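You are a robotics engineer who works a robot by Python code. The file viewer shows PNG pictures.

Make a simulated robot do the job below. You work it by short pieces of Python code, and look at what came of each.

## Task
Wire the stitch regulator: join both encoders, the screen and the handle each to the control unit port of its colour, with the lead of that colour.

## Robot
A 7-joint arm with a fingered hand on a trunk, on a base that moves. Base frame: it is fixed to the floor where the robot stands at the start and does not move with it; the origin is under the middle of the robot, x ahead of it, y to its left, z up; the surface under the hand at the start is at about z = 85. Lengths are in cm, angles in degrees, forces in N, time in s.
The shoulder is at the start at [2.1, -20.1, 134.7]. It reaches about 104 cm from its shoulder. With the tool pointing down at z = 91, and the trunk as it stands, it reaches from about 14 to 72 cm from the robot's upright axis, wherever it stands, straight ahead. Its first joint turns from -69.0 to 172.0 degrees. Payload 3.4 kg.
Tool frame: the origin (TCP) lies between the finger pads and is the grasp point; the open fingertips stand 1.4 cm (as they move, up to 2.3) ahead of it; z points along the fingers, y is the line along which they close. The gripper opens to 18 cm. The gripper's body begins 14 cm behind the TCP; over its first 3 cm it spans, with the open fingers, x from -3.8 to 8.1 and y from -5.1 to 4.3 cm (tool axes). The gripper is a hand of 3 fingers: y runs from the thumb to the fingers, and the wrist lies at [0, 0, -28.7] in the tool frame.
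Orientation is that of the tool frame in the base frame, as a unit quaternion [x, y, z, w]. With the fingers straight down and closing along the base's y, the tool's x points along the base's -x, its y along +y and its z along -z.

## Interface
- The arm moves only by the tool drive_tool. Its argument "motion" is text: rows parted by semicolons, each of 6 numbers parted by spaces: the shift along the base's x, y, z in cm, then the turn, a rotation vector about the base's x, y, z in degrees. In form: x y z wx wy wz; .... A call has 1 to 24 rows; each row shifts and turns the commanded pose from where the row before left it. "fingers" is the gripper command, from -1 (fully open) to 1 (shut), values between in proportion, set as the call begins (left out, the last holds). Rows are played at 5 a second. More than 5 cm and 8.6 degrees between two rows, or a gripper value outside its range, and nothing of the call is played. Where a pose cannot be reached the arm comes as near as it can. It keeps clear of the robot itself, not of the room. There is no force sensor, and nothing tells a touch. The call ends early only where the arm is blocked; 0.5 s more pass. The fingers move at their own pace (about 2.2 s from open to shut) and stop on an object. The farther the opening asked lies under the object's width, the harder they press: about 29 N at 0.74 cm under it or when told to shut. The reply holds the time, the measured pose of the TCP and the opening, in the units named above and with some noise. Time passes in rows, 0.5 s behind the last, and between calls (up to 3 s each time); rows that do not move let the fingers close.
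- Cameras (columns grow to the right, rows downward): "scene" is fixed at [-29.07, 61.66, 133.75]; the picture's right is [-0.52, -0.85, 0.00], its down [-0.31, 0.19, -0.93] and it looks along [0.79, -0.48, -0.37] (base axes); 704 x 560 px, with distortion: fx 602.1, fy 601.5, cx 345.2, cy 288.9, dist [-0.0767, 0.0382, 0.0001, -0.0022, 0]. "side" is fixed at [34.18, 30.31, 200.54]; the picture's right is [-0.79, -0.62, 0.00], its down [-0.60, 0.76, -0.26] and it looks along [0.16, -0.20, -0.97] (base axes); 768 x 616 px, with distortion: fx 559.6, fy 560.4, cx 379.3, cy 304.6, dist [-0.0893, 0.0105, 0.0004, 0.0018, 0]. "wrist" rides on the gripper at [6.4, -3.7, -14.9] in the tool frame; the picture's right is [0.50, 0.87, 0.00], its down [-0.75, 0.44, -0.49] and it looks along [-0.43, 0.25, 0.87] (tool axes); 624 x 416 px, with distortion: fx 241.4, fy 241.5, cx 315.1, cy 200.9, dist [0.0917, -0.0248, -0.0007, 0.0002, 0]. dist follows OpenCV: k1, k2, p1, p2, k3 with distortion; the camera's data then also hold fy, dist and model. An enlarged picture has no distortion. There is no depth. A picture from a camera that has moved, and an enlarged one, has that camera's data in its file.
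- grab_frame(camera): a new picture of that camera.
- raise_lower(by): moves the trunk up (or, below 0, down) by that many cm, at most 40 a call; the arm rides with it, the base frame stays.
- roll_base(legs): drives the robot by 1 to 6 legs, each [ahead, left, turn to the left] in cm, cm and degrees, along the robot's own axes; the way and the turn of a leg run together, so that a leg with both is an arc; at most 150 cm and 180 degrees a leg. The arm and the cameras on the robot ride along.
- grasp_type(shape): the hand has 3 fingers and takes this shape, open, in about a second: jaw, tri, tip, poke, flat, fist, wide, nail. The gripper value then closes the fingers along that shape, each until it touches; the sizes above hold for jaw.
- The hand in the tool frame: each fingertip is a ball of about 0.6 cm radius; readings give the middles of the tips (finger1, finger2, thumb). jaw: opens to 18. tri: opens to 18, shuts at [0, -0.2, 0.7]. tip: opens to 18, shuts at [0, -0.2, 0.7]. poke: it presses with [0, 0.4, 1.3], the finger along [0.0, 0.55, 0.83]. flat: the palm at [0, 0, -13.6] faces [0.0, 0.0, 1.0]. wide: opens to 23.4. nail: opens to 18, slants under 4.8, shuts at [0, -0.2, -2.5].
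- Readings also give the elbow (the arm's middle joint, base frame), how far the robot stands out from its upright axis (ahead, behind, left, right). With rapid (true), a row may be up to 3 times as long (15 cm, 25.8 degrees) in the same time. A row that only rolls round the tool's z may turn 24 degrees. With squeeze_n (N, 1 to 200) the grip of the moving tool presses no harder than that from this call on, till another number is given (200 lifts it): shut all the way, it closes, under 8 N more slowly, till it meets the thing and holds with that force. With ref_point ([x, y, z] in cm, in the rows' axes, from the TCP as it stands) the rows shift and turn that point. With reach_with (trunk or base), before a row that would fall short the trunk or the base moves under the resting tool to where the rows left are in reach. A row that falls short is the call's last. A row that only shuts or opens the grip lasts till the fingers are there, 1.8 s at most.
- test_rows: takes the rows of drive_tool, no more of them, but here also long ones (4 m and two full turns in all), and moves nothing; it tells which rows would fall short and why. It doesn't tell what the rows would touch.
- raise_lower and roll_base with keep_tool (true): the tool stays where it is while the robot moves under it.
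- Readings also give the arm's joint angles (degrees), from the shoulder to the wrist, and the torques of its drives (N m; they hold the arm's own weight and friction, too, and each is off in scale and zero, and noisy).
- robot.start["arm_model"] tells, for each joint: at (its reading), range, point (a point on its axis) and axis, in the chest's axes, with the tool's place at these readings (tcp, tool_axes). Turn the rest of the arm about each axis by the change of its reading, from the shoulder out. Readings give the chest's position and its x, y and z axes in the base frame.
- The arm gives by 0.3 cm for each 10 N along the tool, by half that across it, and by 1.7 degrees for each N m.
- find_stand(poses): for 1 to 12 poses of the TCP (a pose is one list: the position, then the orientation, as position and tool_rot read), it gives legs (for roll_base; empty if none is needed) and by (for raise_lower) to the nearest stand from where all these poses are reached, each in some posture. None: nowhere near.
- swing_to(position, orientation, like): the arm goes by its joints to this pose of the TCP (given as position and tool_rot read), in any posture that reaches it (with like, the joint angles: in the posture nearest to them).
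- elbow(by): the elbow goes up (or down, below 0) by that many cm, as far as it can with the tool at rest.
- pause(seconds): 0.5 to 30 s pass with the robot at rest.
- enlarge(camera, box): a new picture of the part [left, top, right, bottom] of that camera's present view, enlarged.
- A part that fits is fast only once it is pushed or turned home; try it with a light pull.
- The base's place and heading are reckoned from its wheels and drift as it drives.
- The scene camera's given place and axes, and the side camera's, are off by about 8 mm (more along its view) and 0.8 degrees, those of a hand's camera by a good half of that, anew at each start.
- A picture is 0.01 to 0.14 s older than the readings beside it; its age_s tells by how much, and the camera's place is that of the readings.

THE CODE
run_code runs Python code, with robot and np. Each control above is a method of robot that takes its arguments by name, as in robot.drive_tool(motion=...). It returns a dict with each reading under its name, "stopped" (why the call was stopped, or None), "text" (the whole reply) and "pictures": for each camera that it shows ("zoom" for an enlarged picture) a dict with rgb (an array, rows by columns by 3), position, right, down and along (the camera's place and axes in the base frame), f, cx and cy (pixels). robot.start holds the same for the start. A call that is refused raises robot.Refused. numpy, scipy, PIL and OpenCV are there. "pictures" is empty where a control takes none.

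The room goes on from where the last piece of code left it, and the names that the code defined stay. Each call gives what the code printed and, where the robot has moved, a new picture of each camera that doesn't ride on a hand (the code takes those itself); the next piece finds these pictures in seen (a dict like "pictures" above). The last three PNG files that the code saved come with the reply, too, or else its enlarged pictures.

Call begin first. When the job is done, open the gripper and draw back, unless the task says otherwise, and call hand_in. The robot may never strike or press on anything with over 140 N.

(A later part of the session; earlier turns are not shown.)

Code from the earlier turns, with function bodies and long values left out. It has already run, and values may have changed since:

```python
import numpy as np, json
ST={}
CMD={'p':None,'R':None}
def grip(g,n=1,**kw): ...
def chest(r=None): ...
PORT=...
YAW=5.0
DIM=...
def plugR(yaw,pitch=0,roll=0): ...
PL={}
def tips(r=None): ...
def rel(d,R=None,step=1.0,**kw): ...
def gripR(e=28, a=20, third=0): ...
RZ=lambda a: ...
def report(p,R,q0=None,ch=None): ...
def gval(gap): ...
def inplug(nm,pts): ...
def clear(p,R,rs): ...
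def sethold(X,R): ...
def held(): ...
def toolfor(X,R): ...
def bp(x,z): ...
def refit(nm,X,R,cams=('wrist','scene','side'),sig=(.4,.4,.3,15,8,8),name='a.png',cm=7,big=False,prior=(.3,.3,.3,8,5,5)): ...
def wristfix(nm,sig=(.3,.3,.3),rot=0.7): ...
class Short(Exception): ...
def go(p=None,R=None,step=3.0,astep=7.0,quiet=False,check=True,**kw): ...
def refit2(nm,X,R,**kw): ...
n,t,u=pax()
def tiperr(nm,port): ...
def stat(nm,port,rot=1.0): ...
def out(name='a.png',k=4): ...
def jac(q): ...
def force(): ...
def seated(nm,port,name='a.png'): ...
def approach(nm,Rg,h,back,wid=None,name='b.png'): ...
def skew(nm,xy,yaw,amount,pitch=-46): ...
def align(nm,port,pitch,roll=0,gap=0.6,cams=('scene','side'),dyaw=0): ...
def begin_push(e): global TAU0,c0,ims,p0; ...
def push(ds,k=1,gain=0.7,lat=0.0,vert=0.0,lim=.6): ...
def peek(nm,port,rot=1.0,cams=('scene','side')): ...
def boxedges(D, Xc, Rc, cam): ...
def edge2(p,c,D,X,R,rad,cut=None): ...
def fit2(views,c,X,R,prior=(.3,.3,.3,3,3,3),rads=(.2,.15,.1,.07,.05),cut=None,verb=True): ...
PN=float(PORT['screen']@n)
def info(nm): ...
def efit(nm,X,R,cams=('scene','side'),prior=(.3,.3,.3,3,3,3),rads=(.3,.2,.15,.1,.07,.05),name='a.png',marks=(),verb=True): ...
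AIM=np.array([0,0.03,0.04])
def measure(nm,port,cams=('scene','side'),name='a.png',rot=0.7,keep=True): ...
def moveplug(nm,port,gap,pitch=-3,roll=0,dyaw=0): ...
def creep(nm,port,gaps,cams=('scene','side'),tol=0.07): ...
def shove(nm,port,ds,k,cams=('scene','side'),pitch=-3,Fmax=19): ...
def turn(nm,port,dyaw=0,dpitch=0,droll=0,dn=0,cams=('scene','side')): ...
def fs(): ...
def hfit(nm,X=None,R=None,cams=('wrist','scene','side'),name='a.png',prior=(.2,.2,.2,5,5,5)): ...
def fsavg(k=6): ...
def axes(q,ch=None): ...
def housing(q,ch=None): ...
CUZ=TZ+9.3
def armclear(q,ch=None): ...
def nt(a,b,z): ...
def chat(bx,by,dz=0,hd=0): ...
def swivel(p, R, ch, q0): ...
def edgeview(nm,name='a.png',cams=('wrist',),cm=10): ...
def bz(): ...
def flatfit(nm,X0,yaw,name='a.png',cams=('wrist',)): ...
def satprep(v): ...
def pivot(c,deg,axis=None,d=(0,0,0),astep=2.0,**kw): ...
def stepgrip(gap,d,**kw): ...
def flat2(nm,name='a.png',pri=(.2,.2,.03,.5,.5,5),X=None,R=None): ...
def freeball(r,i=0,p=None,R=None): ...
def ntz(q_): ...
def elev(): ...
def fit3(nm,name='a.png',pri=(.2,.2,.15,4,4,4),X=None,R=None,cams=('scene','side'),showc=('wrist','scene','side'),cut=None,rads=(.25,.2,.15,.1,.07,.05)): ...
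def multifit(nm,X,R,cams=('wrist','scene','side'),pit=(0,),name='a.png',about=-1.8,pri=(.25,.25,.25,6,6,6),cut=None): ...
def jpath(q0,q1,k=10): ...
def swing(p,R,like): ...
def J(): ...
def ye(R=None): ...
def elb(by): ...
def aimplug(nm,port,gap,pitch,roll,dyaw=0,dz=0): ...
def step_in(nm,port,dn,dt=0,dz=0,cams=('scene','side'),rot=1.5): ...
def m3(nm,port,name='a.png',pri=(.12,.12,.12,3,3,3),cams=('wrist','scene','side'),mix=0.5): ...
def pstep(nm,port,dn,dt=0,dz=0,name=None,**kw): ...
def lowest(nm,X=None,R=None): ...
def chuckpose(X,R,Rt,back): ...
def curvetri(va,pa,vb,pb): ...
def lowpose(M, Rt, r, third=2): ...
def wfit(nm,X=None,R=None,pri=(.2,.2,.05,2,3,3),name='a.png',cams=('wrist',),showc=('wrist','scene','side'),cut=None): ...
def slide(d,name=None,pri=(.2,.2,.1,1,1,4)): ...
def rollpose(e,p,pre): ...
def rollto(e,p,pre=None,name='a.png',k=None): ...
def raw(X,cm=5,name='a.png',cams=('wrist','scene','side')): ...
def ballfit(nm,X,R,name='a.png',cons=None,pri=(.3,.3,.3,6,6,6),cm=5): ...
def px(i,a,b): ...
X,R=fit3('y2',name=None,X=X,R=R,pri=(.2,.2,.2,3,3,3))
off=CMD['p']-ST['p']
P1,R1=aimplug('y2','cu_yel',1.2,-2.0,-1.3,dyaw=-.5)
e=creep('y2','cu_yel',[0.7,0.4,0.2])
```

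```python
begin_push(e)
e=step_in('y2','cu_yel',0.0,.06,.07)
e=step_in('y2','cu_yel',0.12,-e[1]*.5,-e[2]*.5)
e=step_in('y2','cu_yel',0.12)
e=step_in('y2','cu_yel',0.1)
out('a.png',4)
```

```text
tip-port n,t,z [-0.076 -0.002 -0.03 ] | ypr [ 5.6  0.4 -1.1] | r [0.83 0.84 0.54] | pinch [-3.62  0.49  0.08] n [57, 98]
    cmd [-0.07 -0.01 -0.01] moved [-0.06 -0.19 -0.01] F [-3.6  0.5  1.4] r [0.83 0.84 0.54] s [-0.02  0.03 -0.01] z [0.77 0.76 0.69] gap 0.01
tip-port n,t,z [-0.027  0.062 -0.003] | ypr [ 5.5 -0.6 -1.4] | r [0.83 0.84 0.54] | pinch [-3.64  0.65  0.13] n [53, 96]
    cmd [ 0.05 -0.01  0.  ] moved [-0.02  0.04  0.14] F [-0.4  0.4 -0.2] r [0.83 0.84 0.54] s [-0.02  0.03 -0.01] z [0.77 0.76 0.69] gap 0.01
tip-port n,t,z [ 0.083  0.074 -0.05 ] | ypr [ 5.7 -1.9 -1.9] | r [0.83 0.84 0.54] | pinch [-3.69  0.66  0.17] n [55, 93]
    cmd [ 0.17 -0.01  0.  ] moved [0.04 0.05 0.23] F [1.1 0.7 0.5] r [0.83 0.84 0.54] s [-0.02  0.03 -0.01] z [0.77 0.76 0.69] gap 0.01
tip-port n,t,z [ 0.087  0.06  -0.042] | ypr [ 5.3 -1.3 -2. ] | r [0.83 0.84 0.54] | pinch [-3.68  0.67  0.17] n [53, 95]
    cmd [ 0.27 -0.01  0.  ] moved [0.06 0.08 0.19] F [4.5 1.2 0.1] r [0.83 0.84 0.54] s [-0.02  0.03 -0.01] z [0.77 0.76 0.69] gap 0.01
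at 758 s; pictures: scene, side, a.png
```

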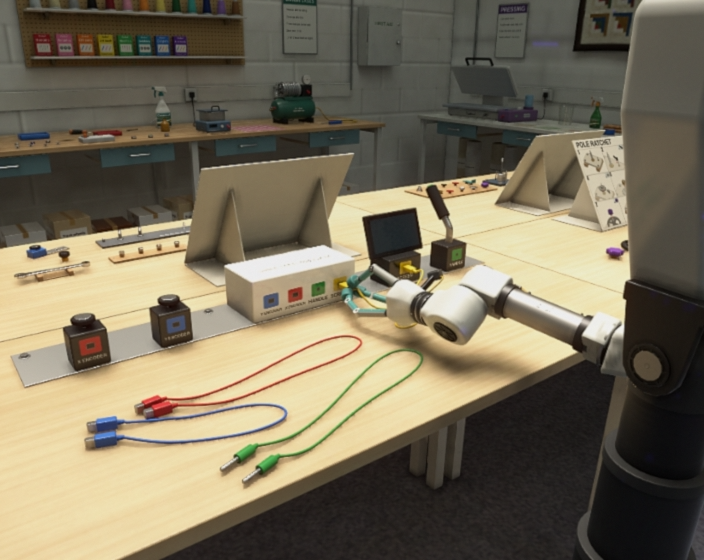

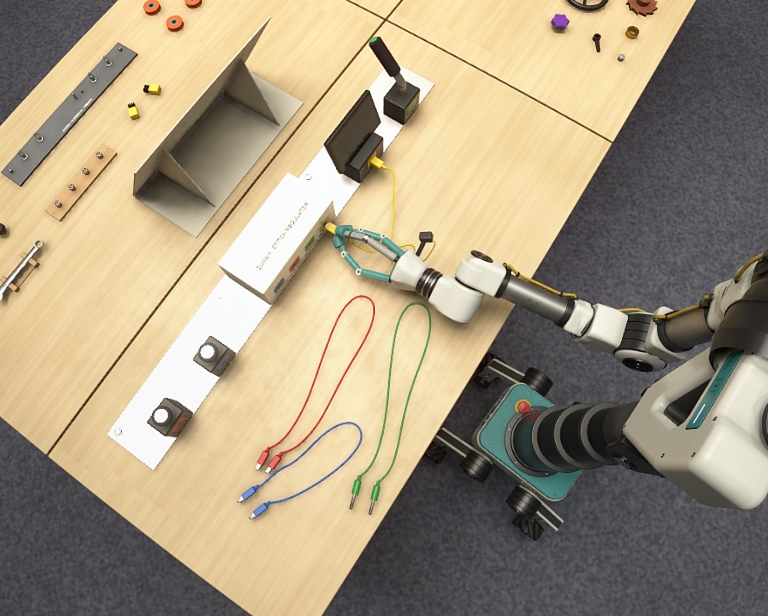

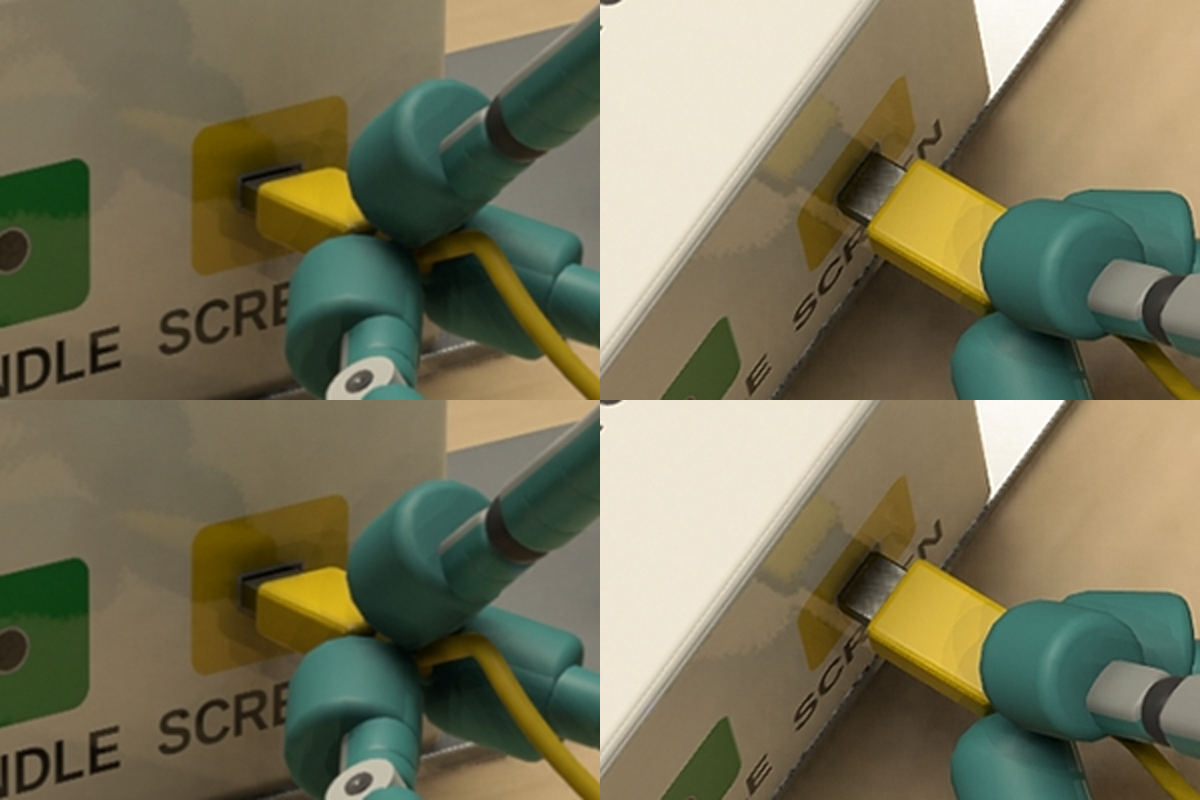

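```python
e=step_in('y2','cu_yel',0.05,-.08,0)
e=step_in('y2','cu_yel',0.08,-.04,0)
out('a.png',4)
```

```text
tip-port n,t,z [ 0.097  0.038 -0.103] | ypr [ 4.6 -2.8 -3. ] | r [0.83 0.84 0.54] | pinch [-3.68  0.63  0.11] n [51, 94]
    cmd [ 0.32 -0.09  0.  ] moved [0.08 0.06 0.18] F [3.6 0.1 0.7] r [0.83 0.84 0.54] s [-0.02  0.03 -0.01] z [0.77 0.76 0.69] gap 0.01
tip-port n,t,z [ 0.181  0.015 -0.033] | ypr [ 5.1 -0.8 -2.6] | r [0.83 0.84 0.54] | pinch [-3.63  0.57  0.11] n [50, 91]
    cmd [ 0.4  -0.13  0.  ] moved [ 0.2  -0.07  0.1 ] F [3.3 0.6 0.5] r [0.83 0.84 0.54] s [-0.02  0.03 -0.01] z [0.77 0.76 0.69] gap 0.01
at 758 s; pictures: scene, side, a.png
```

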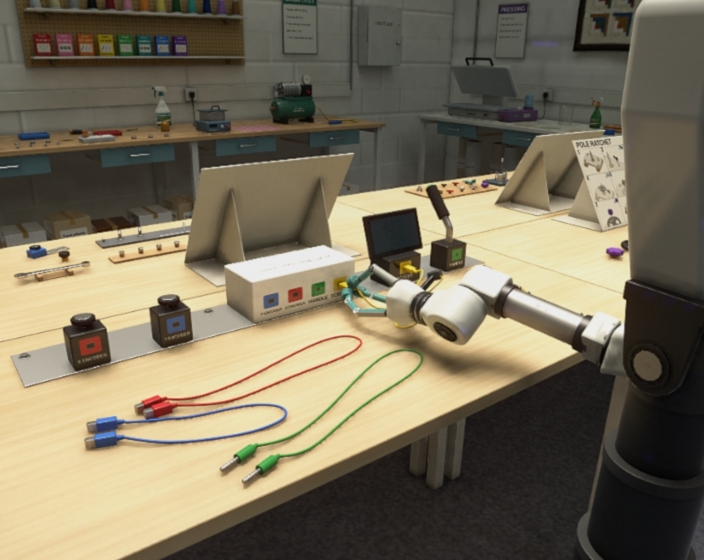

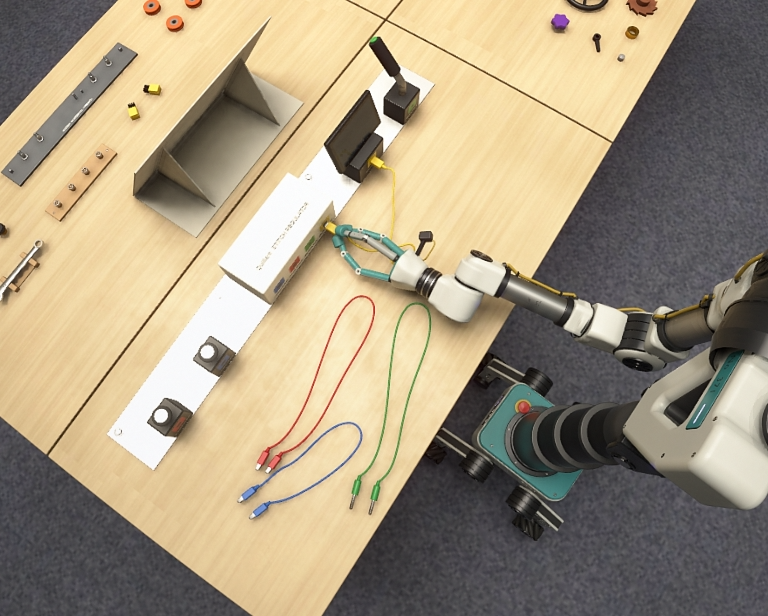

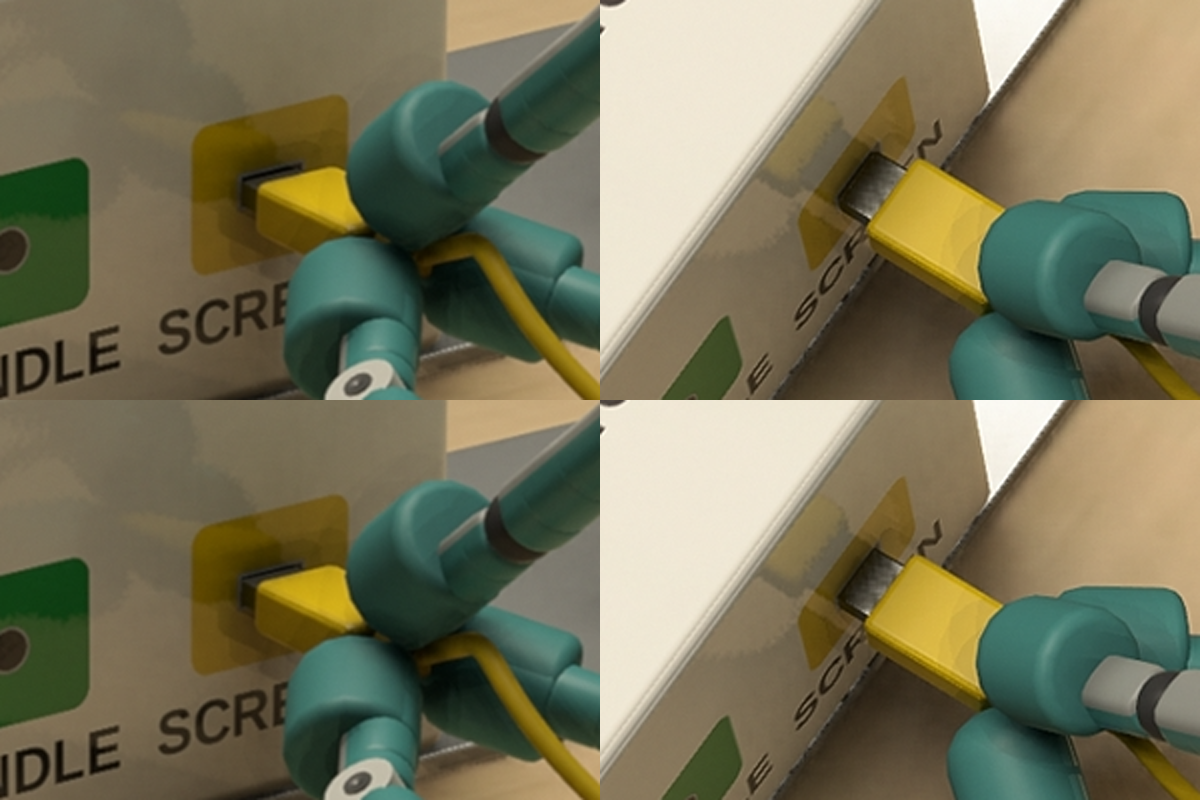

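```python
e=step_in('y2','cu_yel',0.12,0,0)
grip(1.0,2,squeeze_n=6)
e=step_in('y2','cu_yel',0.12,0,0)
e=step_in('y2','cu_yel',0.12,0,0)
out('a.png',4)
```

```text
tip-port n,t,z [ 0.258 -0.005 -0.022] | ypr [ 5.2  0.8 -2.4] | r [0.83 0.84 0.54] | pinch [-3.61  0.55  0.18] n [49, 91]
    cmd [ 0.52 -0.13  0.  ] moved [ 0.29 -0.1   0.05] F [5.2 0.1 0.3] r [0.83 0.84 0.54] s [-0.02  0.03 -0.01] z [0.77 0.76 0.69] gap 0.01
gap 0.01 tips [[0.73, 0.4, 0.77], [-0.74, 0.39, 0.76], [-0.01, -0.54, 0.69]] pos [67.8, -0.48, 89.67]
tip-port n,t,z [ 0.275 -0.003 -0.004] | ypr [ 5.7  1.6 -2.3] | r [0.83 0.84 0.54] | pinch [-3.6   0.55  0.22] n [50, 92]
    cmd [ 0.64 -0.13  0.  ] moved [ 0.31 -0.14  0.05] F [ 9.3  2.  -0.3] r [0.83 0.84 0.54] s [-0.02  0.03 -0.01] z [0.77 0.76 0.69] gap 0.01
tip-port n,t,z [ 0.367 -0.076 -0.036] | ypr [  5.7  -1.4 -13.4] | r [0.83 0.84 0.54] | pinch [-3.61  0.62  0.07] n [24, 32]
    cmd [ 0.76 -0.13  0.  ] moved [ 0.4  -0.15 -0.02] F [7.2 1.3 1.1] r [0.83 0.84 0.54] s [-0.02  0.03 -0.01] z [0.77 0.76 0.69] gap 0.01
at 761 s; pictures: scene, side, a.png
```

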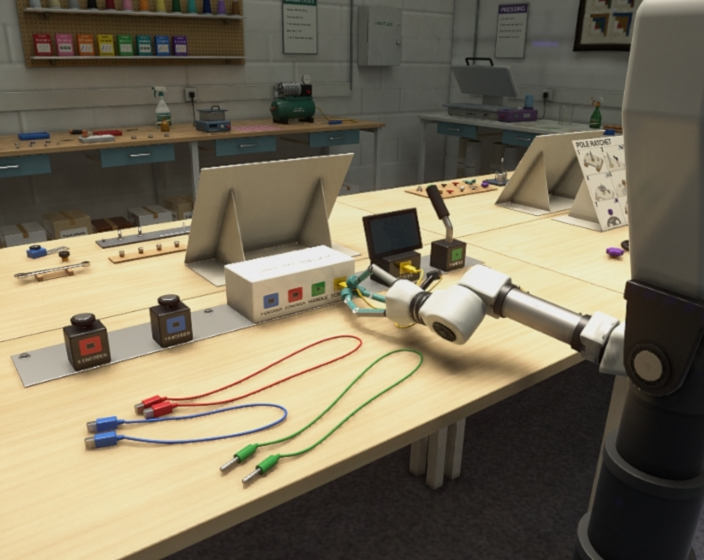

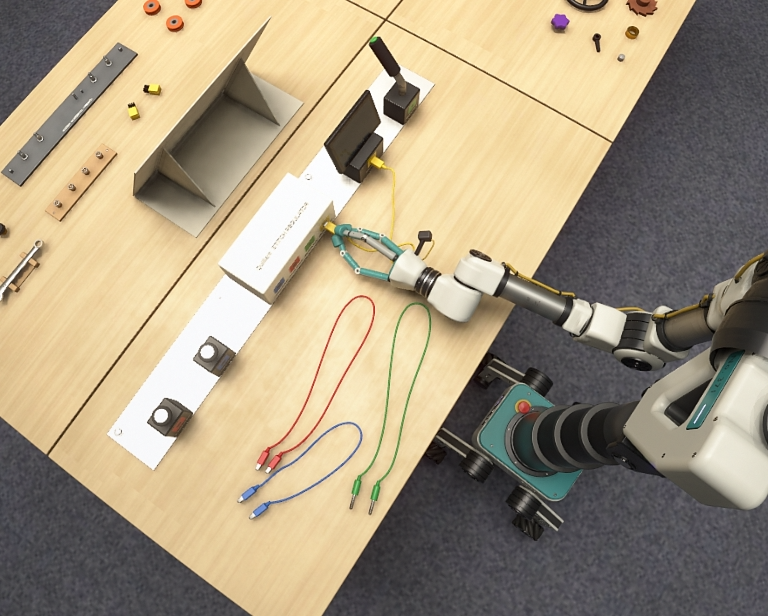

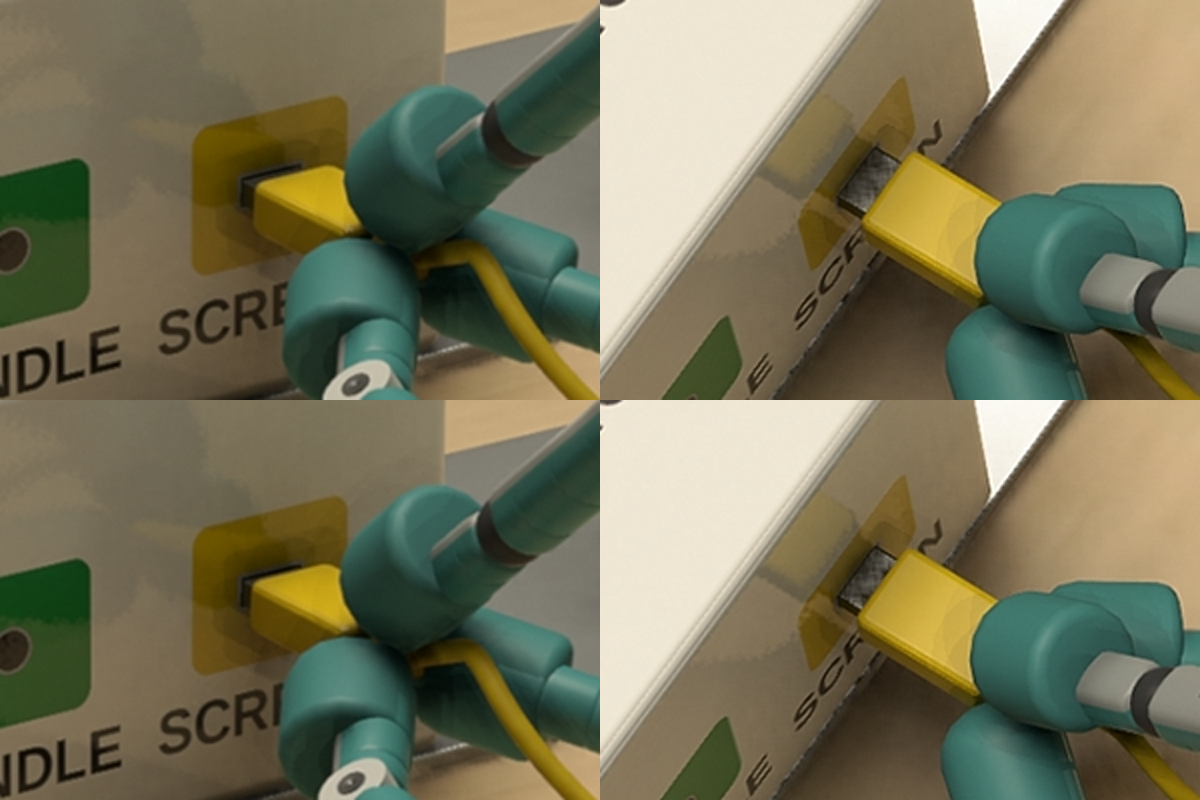

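```python
def setdepth(nm,port,d,roll=0):
    R=plugR(YAW,0,roll); X=PORT[port]+n*(d-DIM[nm[0]]['S'])+t*AIM[1]+u*AIM[2]; PL[nm]=(X,R); sethold(X,R)
setdepth('y2','cu_yel',.39)
for i in range(4):
    e=step_in('y2','cu_yel',0.15,0,0,rot=.5)
    if force()[0]>20: break
out('a.png',4)
```

```text
at [67.96 -0.49 89.61] err [-0.578 -0.154 -0.252] [ 0.066  0.182 -0.272] gap 0.01
tip-port n,t,z [ 0.407 -0.02  -0.02 ] | ypr [ 5.   0.7 -1.2] | r [0.83 0.84 0.54] | pinch [-3.6   0.5   0.09] n [49, 88]
    cmd [ 0.91 -0.13  0.  ] moved [ 0.45 -0.16 -0.02] F [10.9  1.5 -0.3] r [0.83 0.84 0.54] s [-0.02  0.03 -0.01] z [0.77 0.76 0.69] gap 0.01
at [68.08 -0.59 89.73] err [-0.608 -0.267 -0.132] [-0.104  0.236 -0.2  ] gap 0.01
tip-port n,t,z [ 0.51  -0.021 -0.025] | ypr [ 5.7  1.2 -1.6] | r [0.83 0.84 0.54] | pinch [-3.59  0.44  0.25] n [49, 85]
    cmd [ 1.06 -0.13  0.  ] moved [ 0.56 -0.27  0.1 ] F [10.7  0.1  1.2] r [0.83 0.84 0.54] s [-0.02  0.03 -0.01] z [0.77 0.76 0.69] gap 0.01
at [68.08 -0.59 89.74] err [-0.757 -0.28  -0.122] [-0.099  0.113 -0.205] gap 0.01
tip-port n,t,z [ 0.507 -0.017 -0.002] | ypr [ 5.7  1.4 -1.7] | r [0.83 0.84 0.54] | pinch [-3.58  0.44  0.25] n [48, 85]
    cmd [ 1.21 -0.13  0.  ] moved [ 0.56 -0.27  0.11] F [11.2  0.4  1.1] r [0.83 0.84 0.54] s [-0.02  0.03 -0.01] z [0.77 0.76 0.69] gap 0.01
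at [68.45 -0.54 89.73] err [-0.536 -0.243 -0.132] [-0.099  0.113 -0.205] gap 0.01
tip-port n,t,z [ 0.821 -0.003  0.007] | ypr [ 5.9  1.2 -1.5] | r [0.83 0.84 0.54] | pinch [-3.52  0.46  0.22] n [46, 80]
    cmd [ 1.36 -0.13  0.  ] moved [ 0.93 -0.25  0.1 ] F [9.1 0.9 0.8] r [0.83 0.84 0.54] s [-0.02  0.03 -0.01] z [0.77 0.76 0.69] gap 0.01
at 763 s; pictures: scene, side, a.png
```

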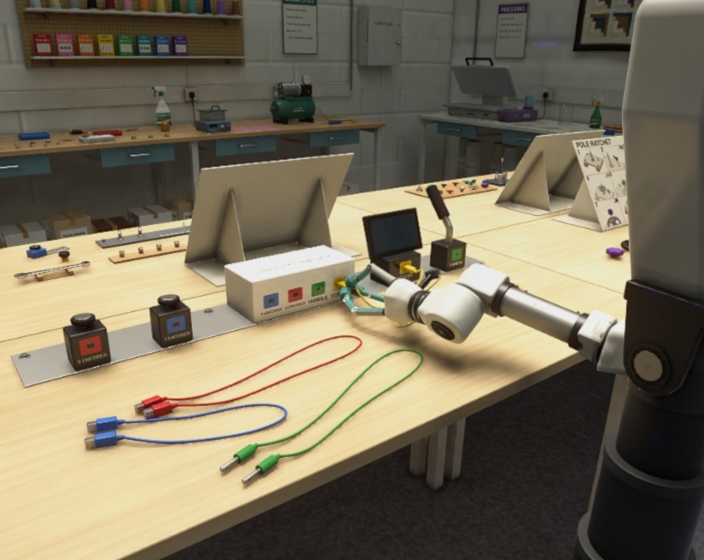

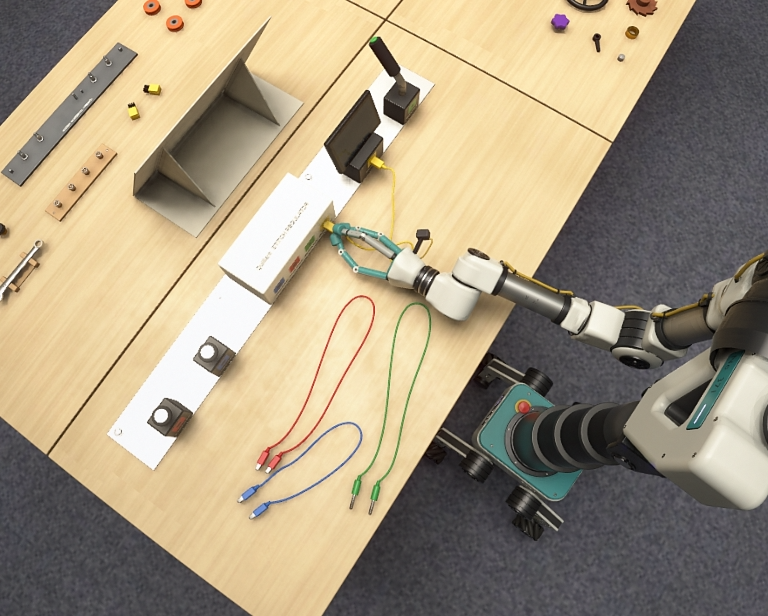

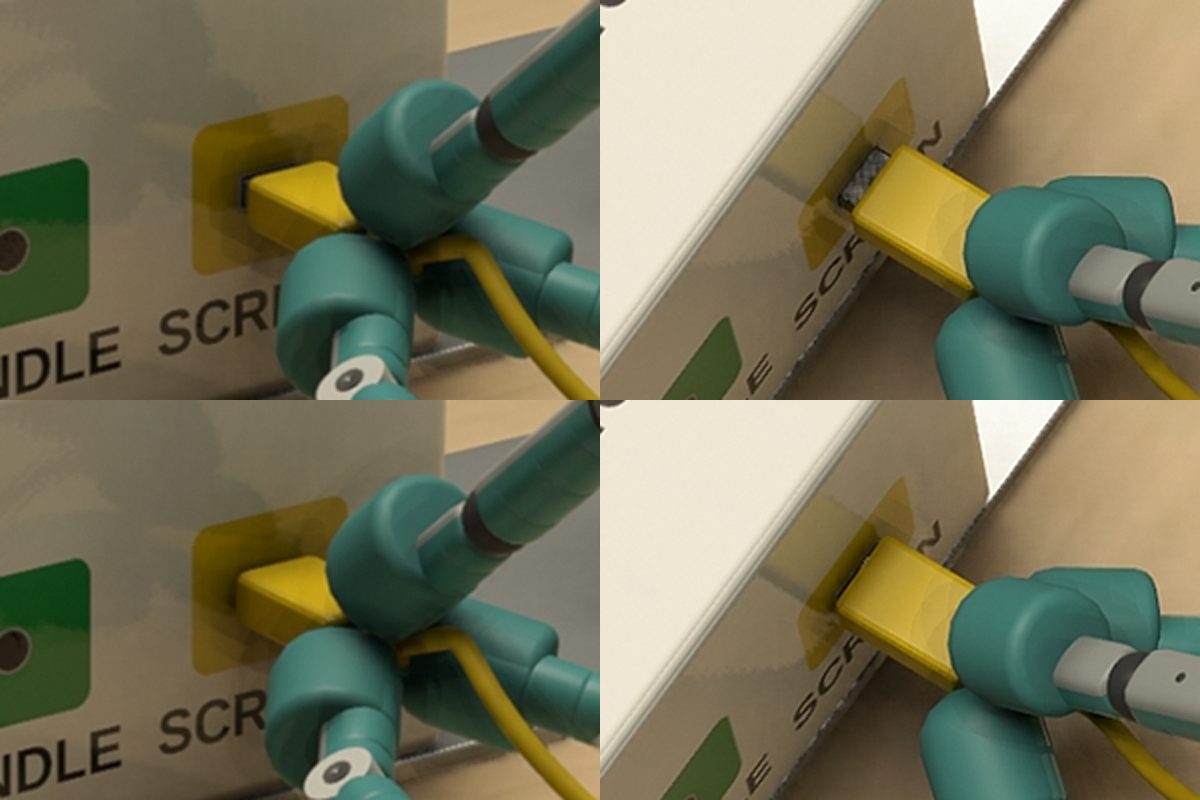

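```python
for i in range(5):
    e=step_in('y2','cu_yel',0.13,0,0,rot=.5)
    if force()[0]>17: break
out('a.png',4)
```

```text
at [68.5  -0.45 89.73] err [-0.616 -0.164 -0.132] [-0.099  0.113 -0.205] gap 0.01
tip-port n,t,z [0.898 0.001 0.011] | ypr [ 5.8  1.4 -1.5] | r [0.83 0.84 0.54] | pinch [-3.54  0.53  0.23] n [45, 79]
    cmd [ 1.49 -0.13  0.  ] moved [ 0.99 -0.17  0.1 ] F [13.2  2.   0.4] r [0.83 0.84 0.54] s [-0.02  0.03 -0.01] z [0.77 0.76 0.69] gap 0.01
at [68.52 -0.43 89.71] err [-0.726 -0.156 -0.152] [ 0.066  0.182 -0.272] gap 0.01
tip-port n,t,z [0.91  0.012 0.013] | ypr [ 5.7  1.6 -1.7] | r [0.83 0.84 0.54] | pinch [-3.53  0.52  0.23] n [42, 80]
    cmd [ 1.62 -0.13  0.  ] moved [ 1.01 -0.15  0.08] F [16.   0.7 -0.5] r [0.83 0.84 0.54] s [-0.02  0.03 -0.01] z [0.77 0.76 0.69] gap 0.01
at [68.53 -0.43 89.73] err [-0.845 -0.167 -0.132] [ 0.066  0.182 -0.272] gap 0.01
tip-port n,t,z [0.914 0.015 0.024] | ypr [ 5.6  1.7 -1.6] | r [0.83 0.84 0.54] | pinch [-3.53  0.52  0.24] n [41, 80]
    cmd [ 1.75 -0.13  0.  ] moved [ 1.02 -0.15  0.1 ] F [19.4  2.5 -0.6] r [0.83 0.84 0.54] s [-0.02  0.03 -0.01] z [0.77 0.76 0.69] gap 0.01
at 765 s; pictures: scene, side, a.png
```

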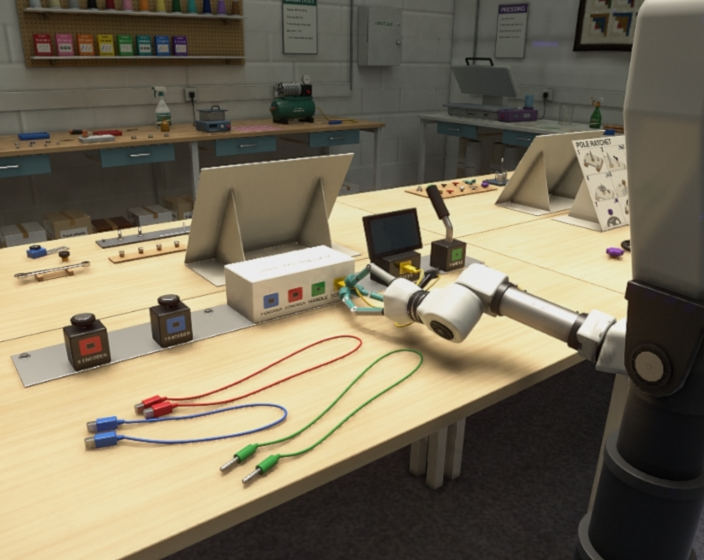

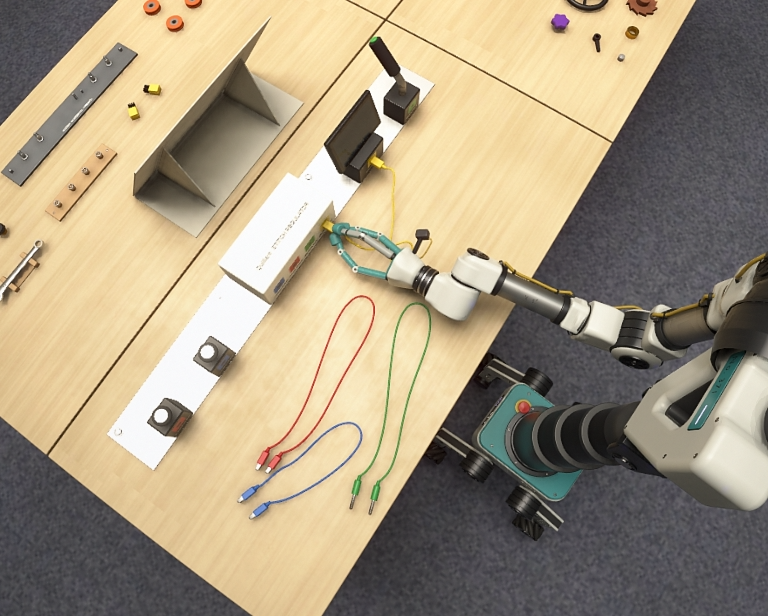

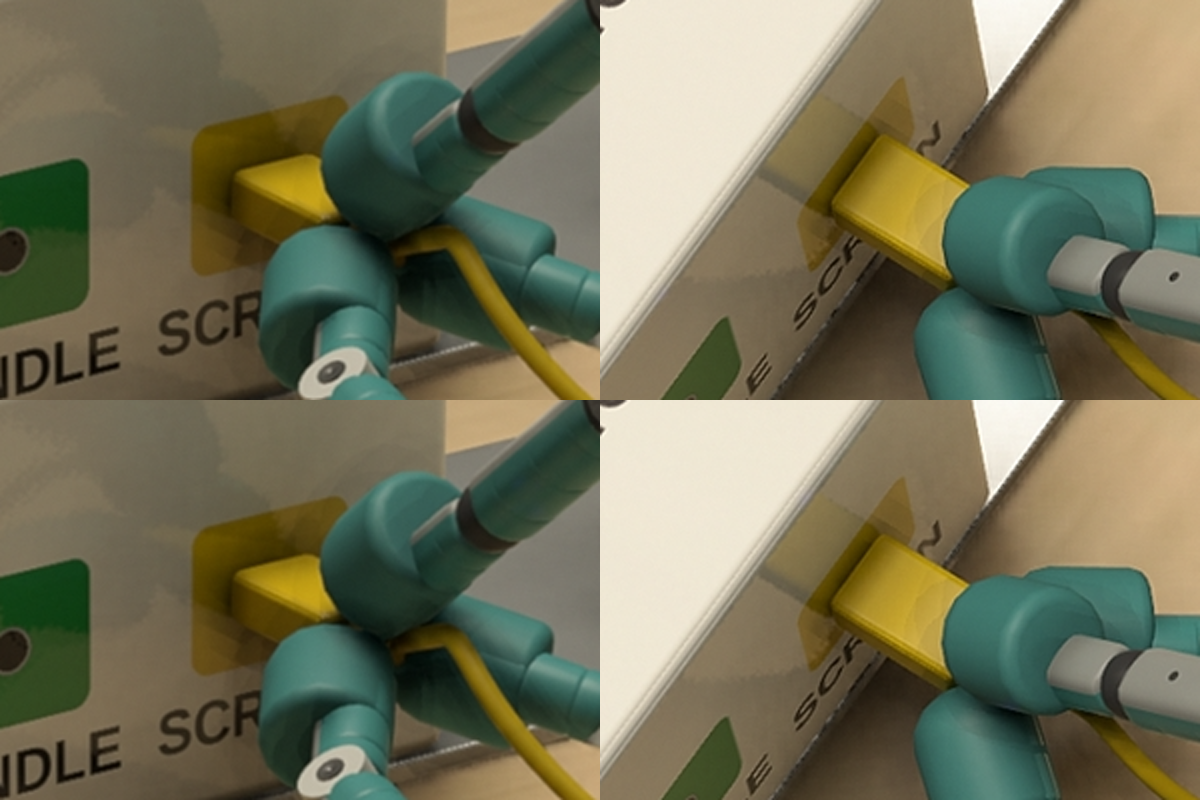

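```python
for d in (-.4,-.35,-.15,-.12):
    rel(n*d,step=.15); X,R=PL['y2']; X,R=efit('y2',X,R,prior=(.2,.2,.2,.5,.5,.5),name=None,verb=False); print((tiperr('y2','cu_yel')-AIM).round(3),force(),fs(),inplug('y2',tips()).round(2)[:,0])
```

```text
[0.918 0.013 0.026] [8.9 1.  1.2] r [0.83 0.84 0.54] s [-0.02  0.03 -0.01] z [0.77 0.76 0.69] gap 0.01 [-3.59 -3.58 -3.5 ]
[0.918 0.012 0.027] [1.1 0.6 1.9] r [0.83 0.84 0.54] s [-0.02  0.03 -0.01] z [0.77 0.76 0.69] gap 0.01 [-3.54 -3.53 -3.45]
[0.918 0.013 0.028] [-3.7 -0.8  2.4] r [0.83 0.84 0.43] s [-0.02  0.03  0.05] z [0.77 0.76 0.7 ] gap 0.01 [-3.56 -3.56 -3.49]
[0.917 0.014 0.026] [-6.5 -1.6  2.6] r [0.83 0.84 0.58] s [-0.02  0.03 -0.01] z [0.77 0.76 0.69] gap 0.01 [-3.63 -3.62 -3.54]
at 768 s; pictures: scene, side, 2215_zoom.png, 2218_zoom.png, 2219_zoom.png
```

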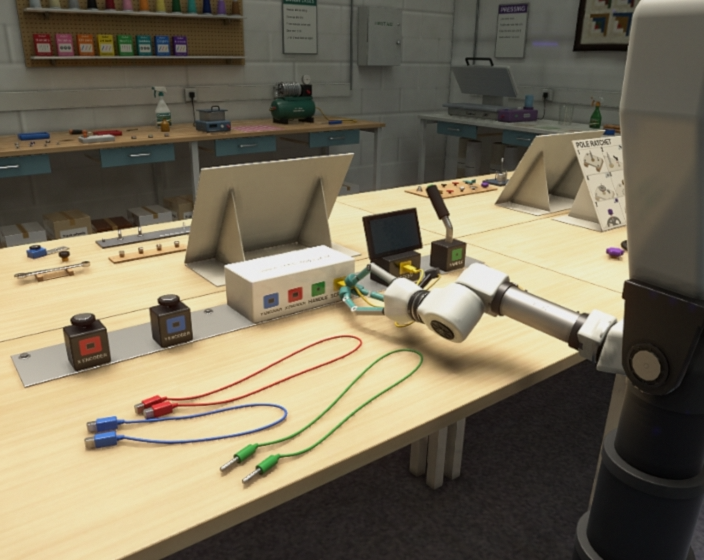

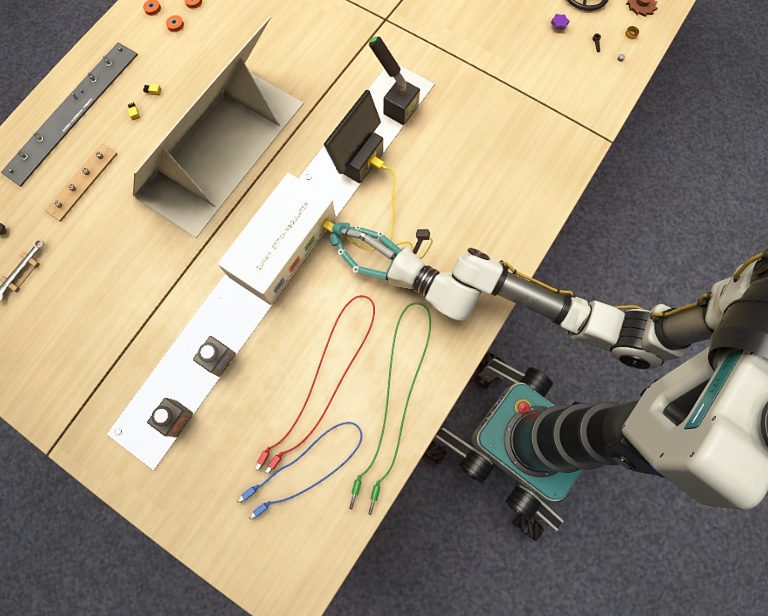

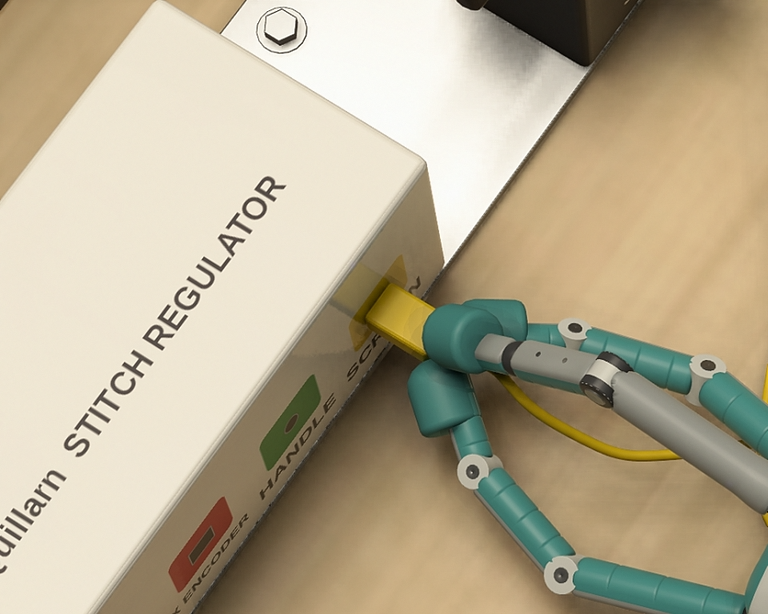

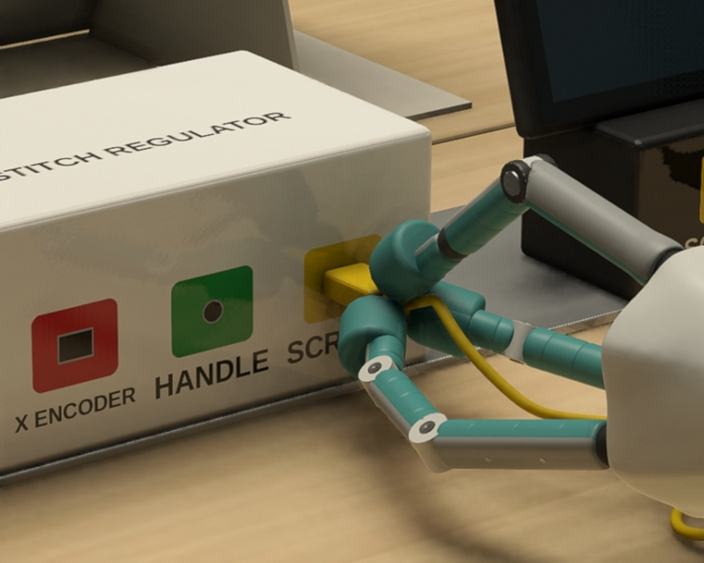

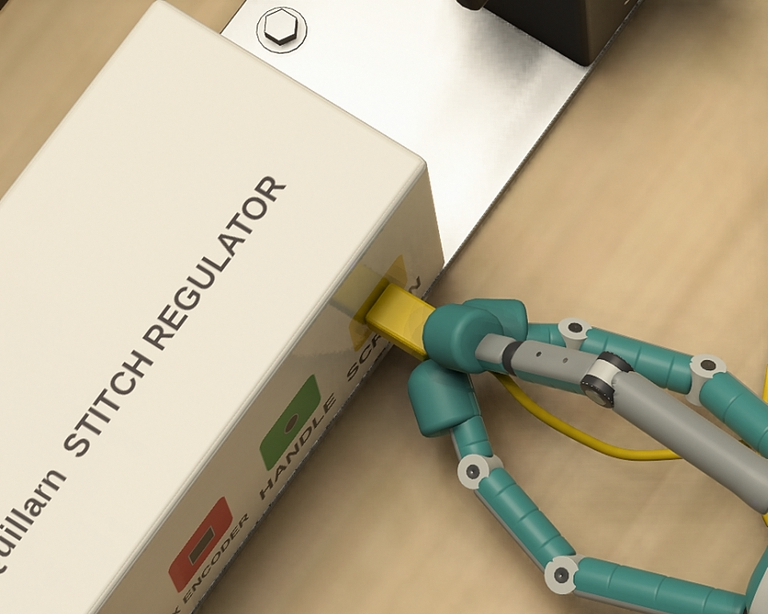

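```python
rel(n*.2); grip(gval(2.8),4,squeeze_n=200)
rel(-n*1.5+u*.5,step=.4); rel(-n*1.5+u*2.5,step=.6)
raw(PORT['cu_yel']-n*5,cm=12,name='b.png')
rel(-n*1+u*6,step=1.5)
seated('y2','cu_yel')
```

```text
gap 2.74 tips [[1.82, 1.01, 0.66], [-1.81, 1.07, 0.68], [-0.03, -2.02, 0.74]] pos [68.48, -0.41, 89.83]
at 774 s; pictures: scene, side, b.png, a.png
```

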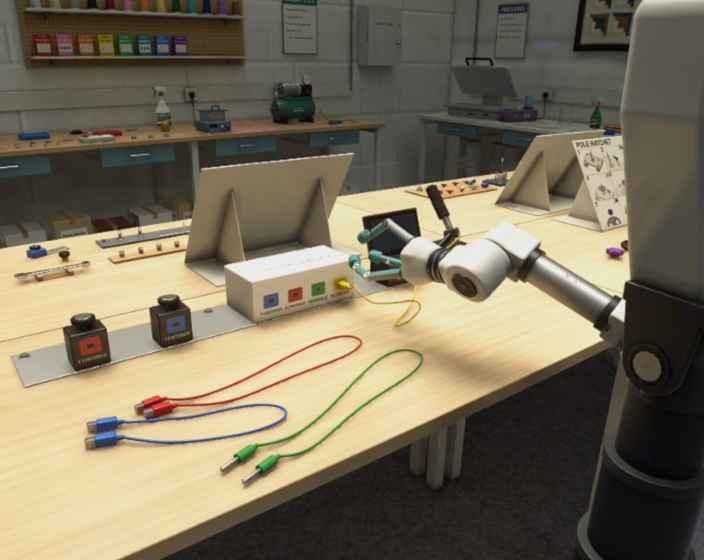

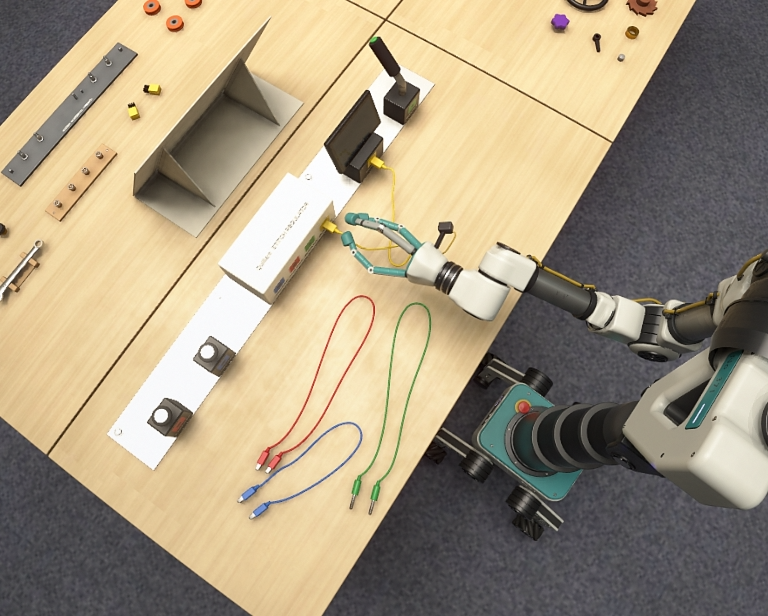

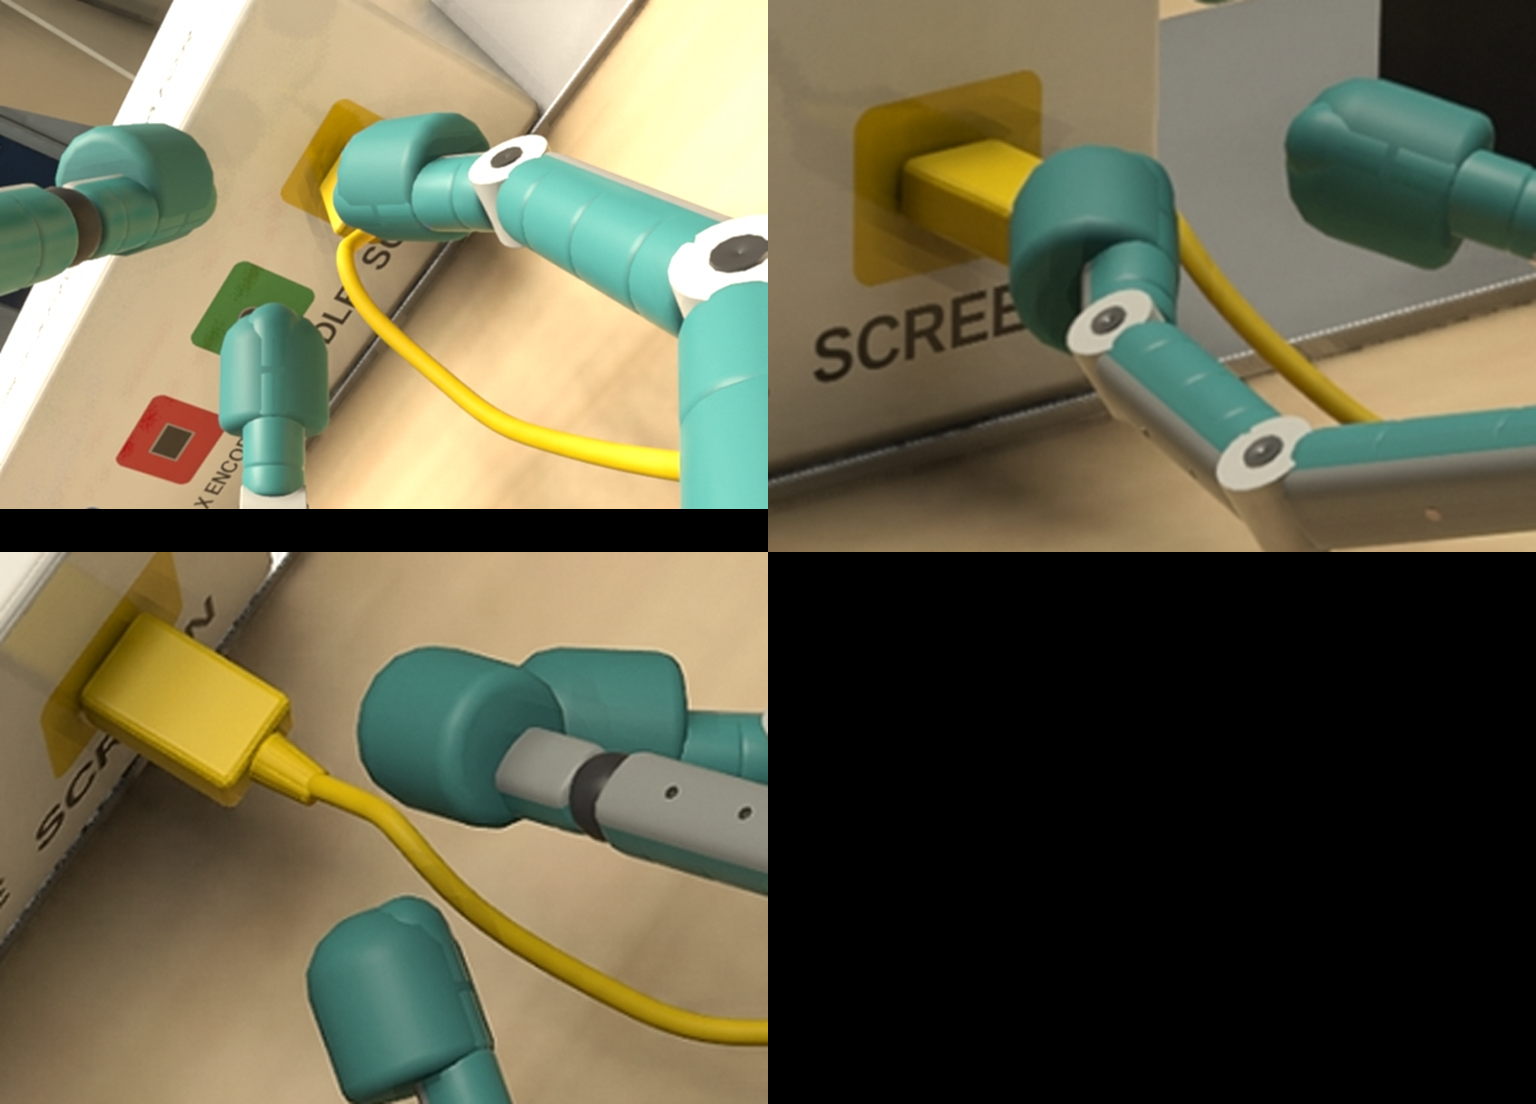

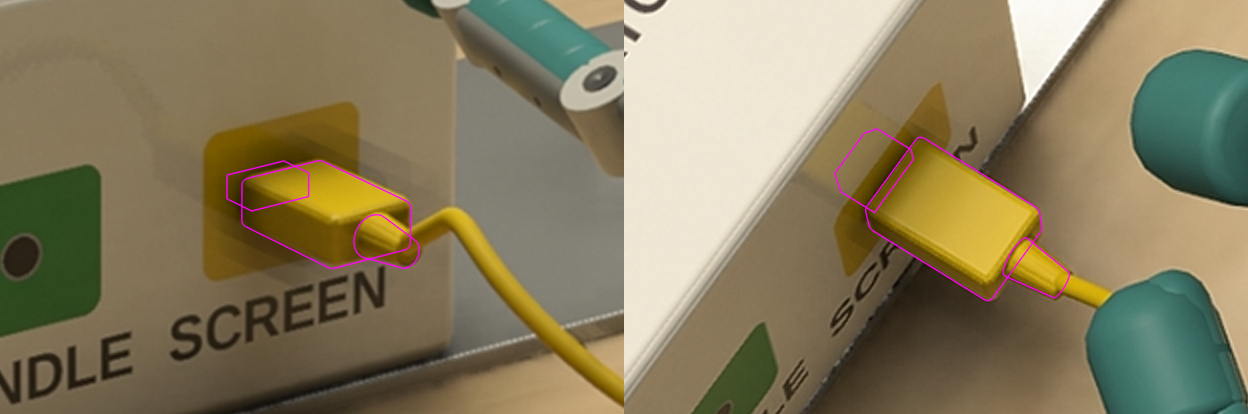

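```python
cp,cR=chest()
for by in (22,28):
    ch=(cp+[-by*.087,by,0],cR); print('base y',by)
    for nm_,p_,R_,q0 in [('r1',[51.5,45,86.5],RZ(100)*gripR(38,0,2),[30,20,-20,80,40,-50,0]),('b2',[45.5,53,86.5],RZ(76)*gripR(38,0,2),[30,20,-20,80,40,-50,0]),('g2',[30,36,86.5],RZ(112)*gripR(38,0,2),[30,20,-20,80,40,-50,0]),
        ('top',nt(PN+.5,9,CUZ+1.5),RZ(5)*gripR(38,0,2),[20,20,-20,90,0,-50,0]),
        ('encX',PORT['encX']-n*4.2,RZ(5)*gripR(8,0,2),[20,0,-30,70,110,40,40]),('encY',PORT['encY']-n*4.2,RZ(5)*gripR(8,0,2),[20,0,-30,70,110,40,40]),('cu_red',PORT['cu_red']-n*4.2,RZ(5)*gripR(8,0,2),[0,0,-15,97,143,17,34]),('cu_green',PORT['cu_green']-n*4.2,RZ(5)*gripR(8,0,2),[0,0,-15,97,143,17,34])]:
        print(nm_,end=' '); q=report(np.array(p_,float),R_,q0,ch); print('      clear %.1f'%armclear(q,ch))
```

```text
base y 22
r1 [ 43.   9. -58.  76.  82. -62. 122.] err 0.00 marg 32 elbow [ 27.  -1. 108.] wrist [ 55.  23. 104.] cam [59.4 36.8 98.6]
      clear 13.3
b2 [ 15.  -5. -47.  94.  31. -61. 151.] err 0.00 marg 18 elbow [12.  8. 99.] wrist [ 40.  31. 104.] cam [49.4 42.3 98.6]
      clear 13.5
g2 [ 20.  27. -53. 115.  74. -71. 126.] err 0.00 marg 29 elbow [ 14. -13. 103.] wrist [ 38.  15. 104.] cam [39.5 29.6 98.6]
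      clear 13.3
top [  54.   33.  -83.   97.    7.  -61. -102.] err 0.00 marg 47 elbow [ 28. -16. 116.] wrist [ 49.  13. 114.] cam [ 63.1   8.1 107.9]
      clear 18.3
encX [ 32. -19. -65.  56. 119.  58.  90.] err 0.00 marg 4 elbow [ 20.  17. 106.] wrist [36. 48. 94.] cam [50.8 42.9 95.3]
      clear 4.2
encY [ 21.   1. -53.  83. 123.  49.  76.] err 0.00 marg 24 elbow [ 16.   4. 100.] wrist [37. 33. 94.] cam [52.  28.  95.3]
      clear 3.7
cu_red [ 17.  30. -43.  98. 136.  36.  79.] err 0.00 marg 28 elbow [ 12. -15. 103.] wrist [39.  8. 94.] cam [54.   2.9 95.3]
      clear 3.9
cu_green [ 19.  37. -45.  98. 136.  35.  87.] err 0.00 marg 28 elbow [ 13. -19. 105.] wrist [40.  3. 94.] cam [54.5 -2.6 95.3]
      clear 4.2
base y 28
r1 [ 39.  13. -51.  80.  81. -68. 119.] err 0.00 marg 36 elbow [ 25.   2. 107.] wrist [ 55.  23. 104.] cam [59.4 36.8 98.6]
      clear 13.3
b2 [ 12.  -1. -42. 100.  36. -65. 147.] err 0.00 marg 22 elbow [10. 11. 98.] wrist [ 40.  31. 104.] cam [49.4 42.3 98.6]
      clear 13.5
g2 [ 17.  32. -47. 117.  80. -74. 120.] err 0.00 marg 27 elbow [ 12. -10. 104.] wrist [ 38.  15. 104.] cam [39.5 29.6 98.6]
      clear 13.3
top [  54.   40.  -82.   98.    9.  -55. -103.] err 0.00 marg 46 elbow [ 26. -14. 117.] wrist [ 49.  13. 114.] cam [ 63.1   8.1 107.9]
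      clear 18.3
encX [ 28.  -9. -61.  69. 120.  56.  83.] err 0.00 marg 14 elbow [ 18.  17. 103.] wrist [36. 48. 94.] cam [50.8 42.9 95.3]
      clear 4.0
encY [ 18.   7. -48.  89. 126.  45.  73.] err 0.00 marg 30 elbow [14.  6. 99.] wrist [37. 33. 94.] cam [52.  28.  95.3]
      clear 3.6
cu_red [ 19.  37. -45.  97. 136.  35.  87.] err 0.00 marg 28 elbow [ 12. -13. 106.] wrist [39.  8. 94.] cam [54.   2.9 95.3]
      clear 4.2
cu_green [ 21.  43. -48.  96. 134.  33.  96.] err 0.00 marg 30 elbow [ 12. -16. 108.] wrist [40.  3. 94.] cam [54.5 -2.6 95.3]
      clear 4.1
at 774 s; pictures: none, as the robot has not moved
```

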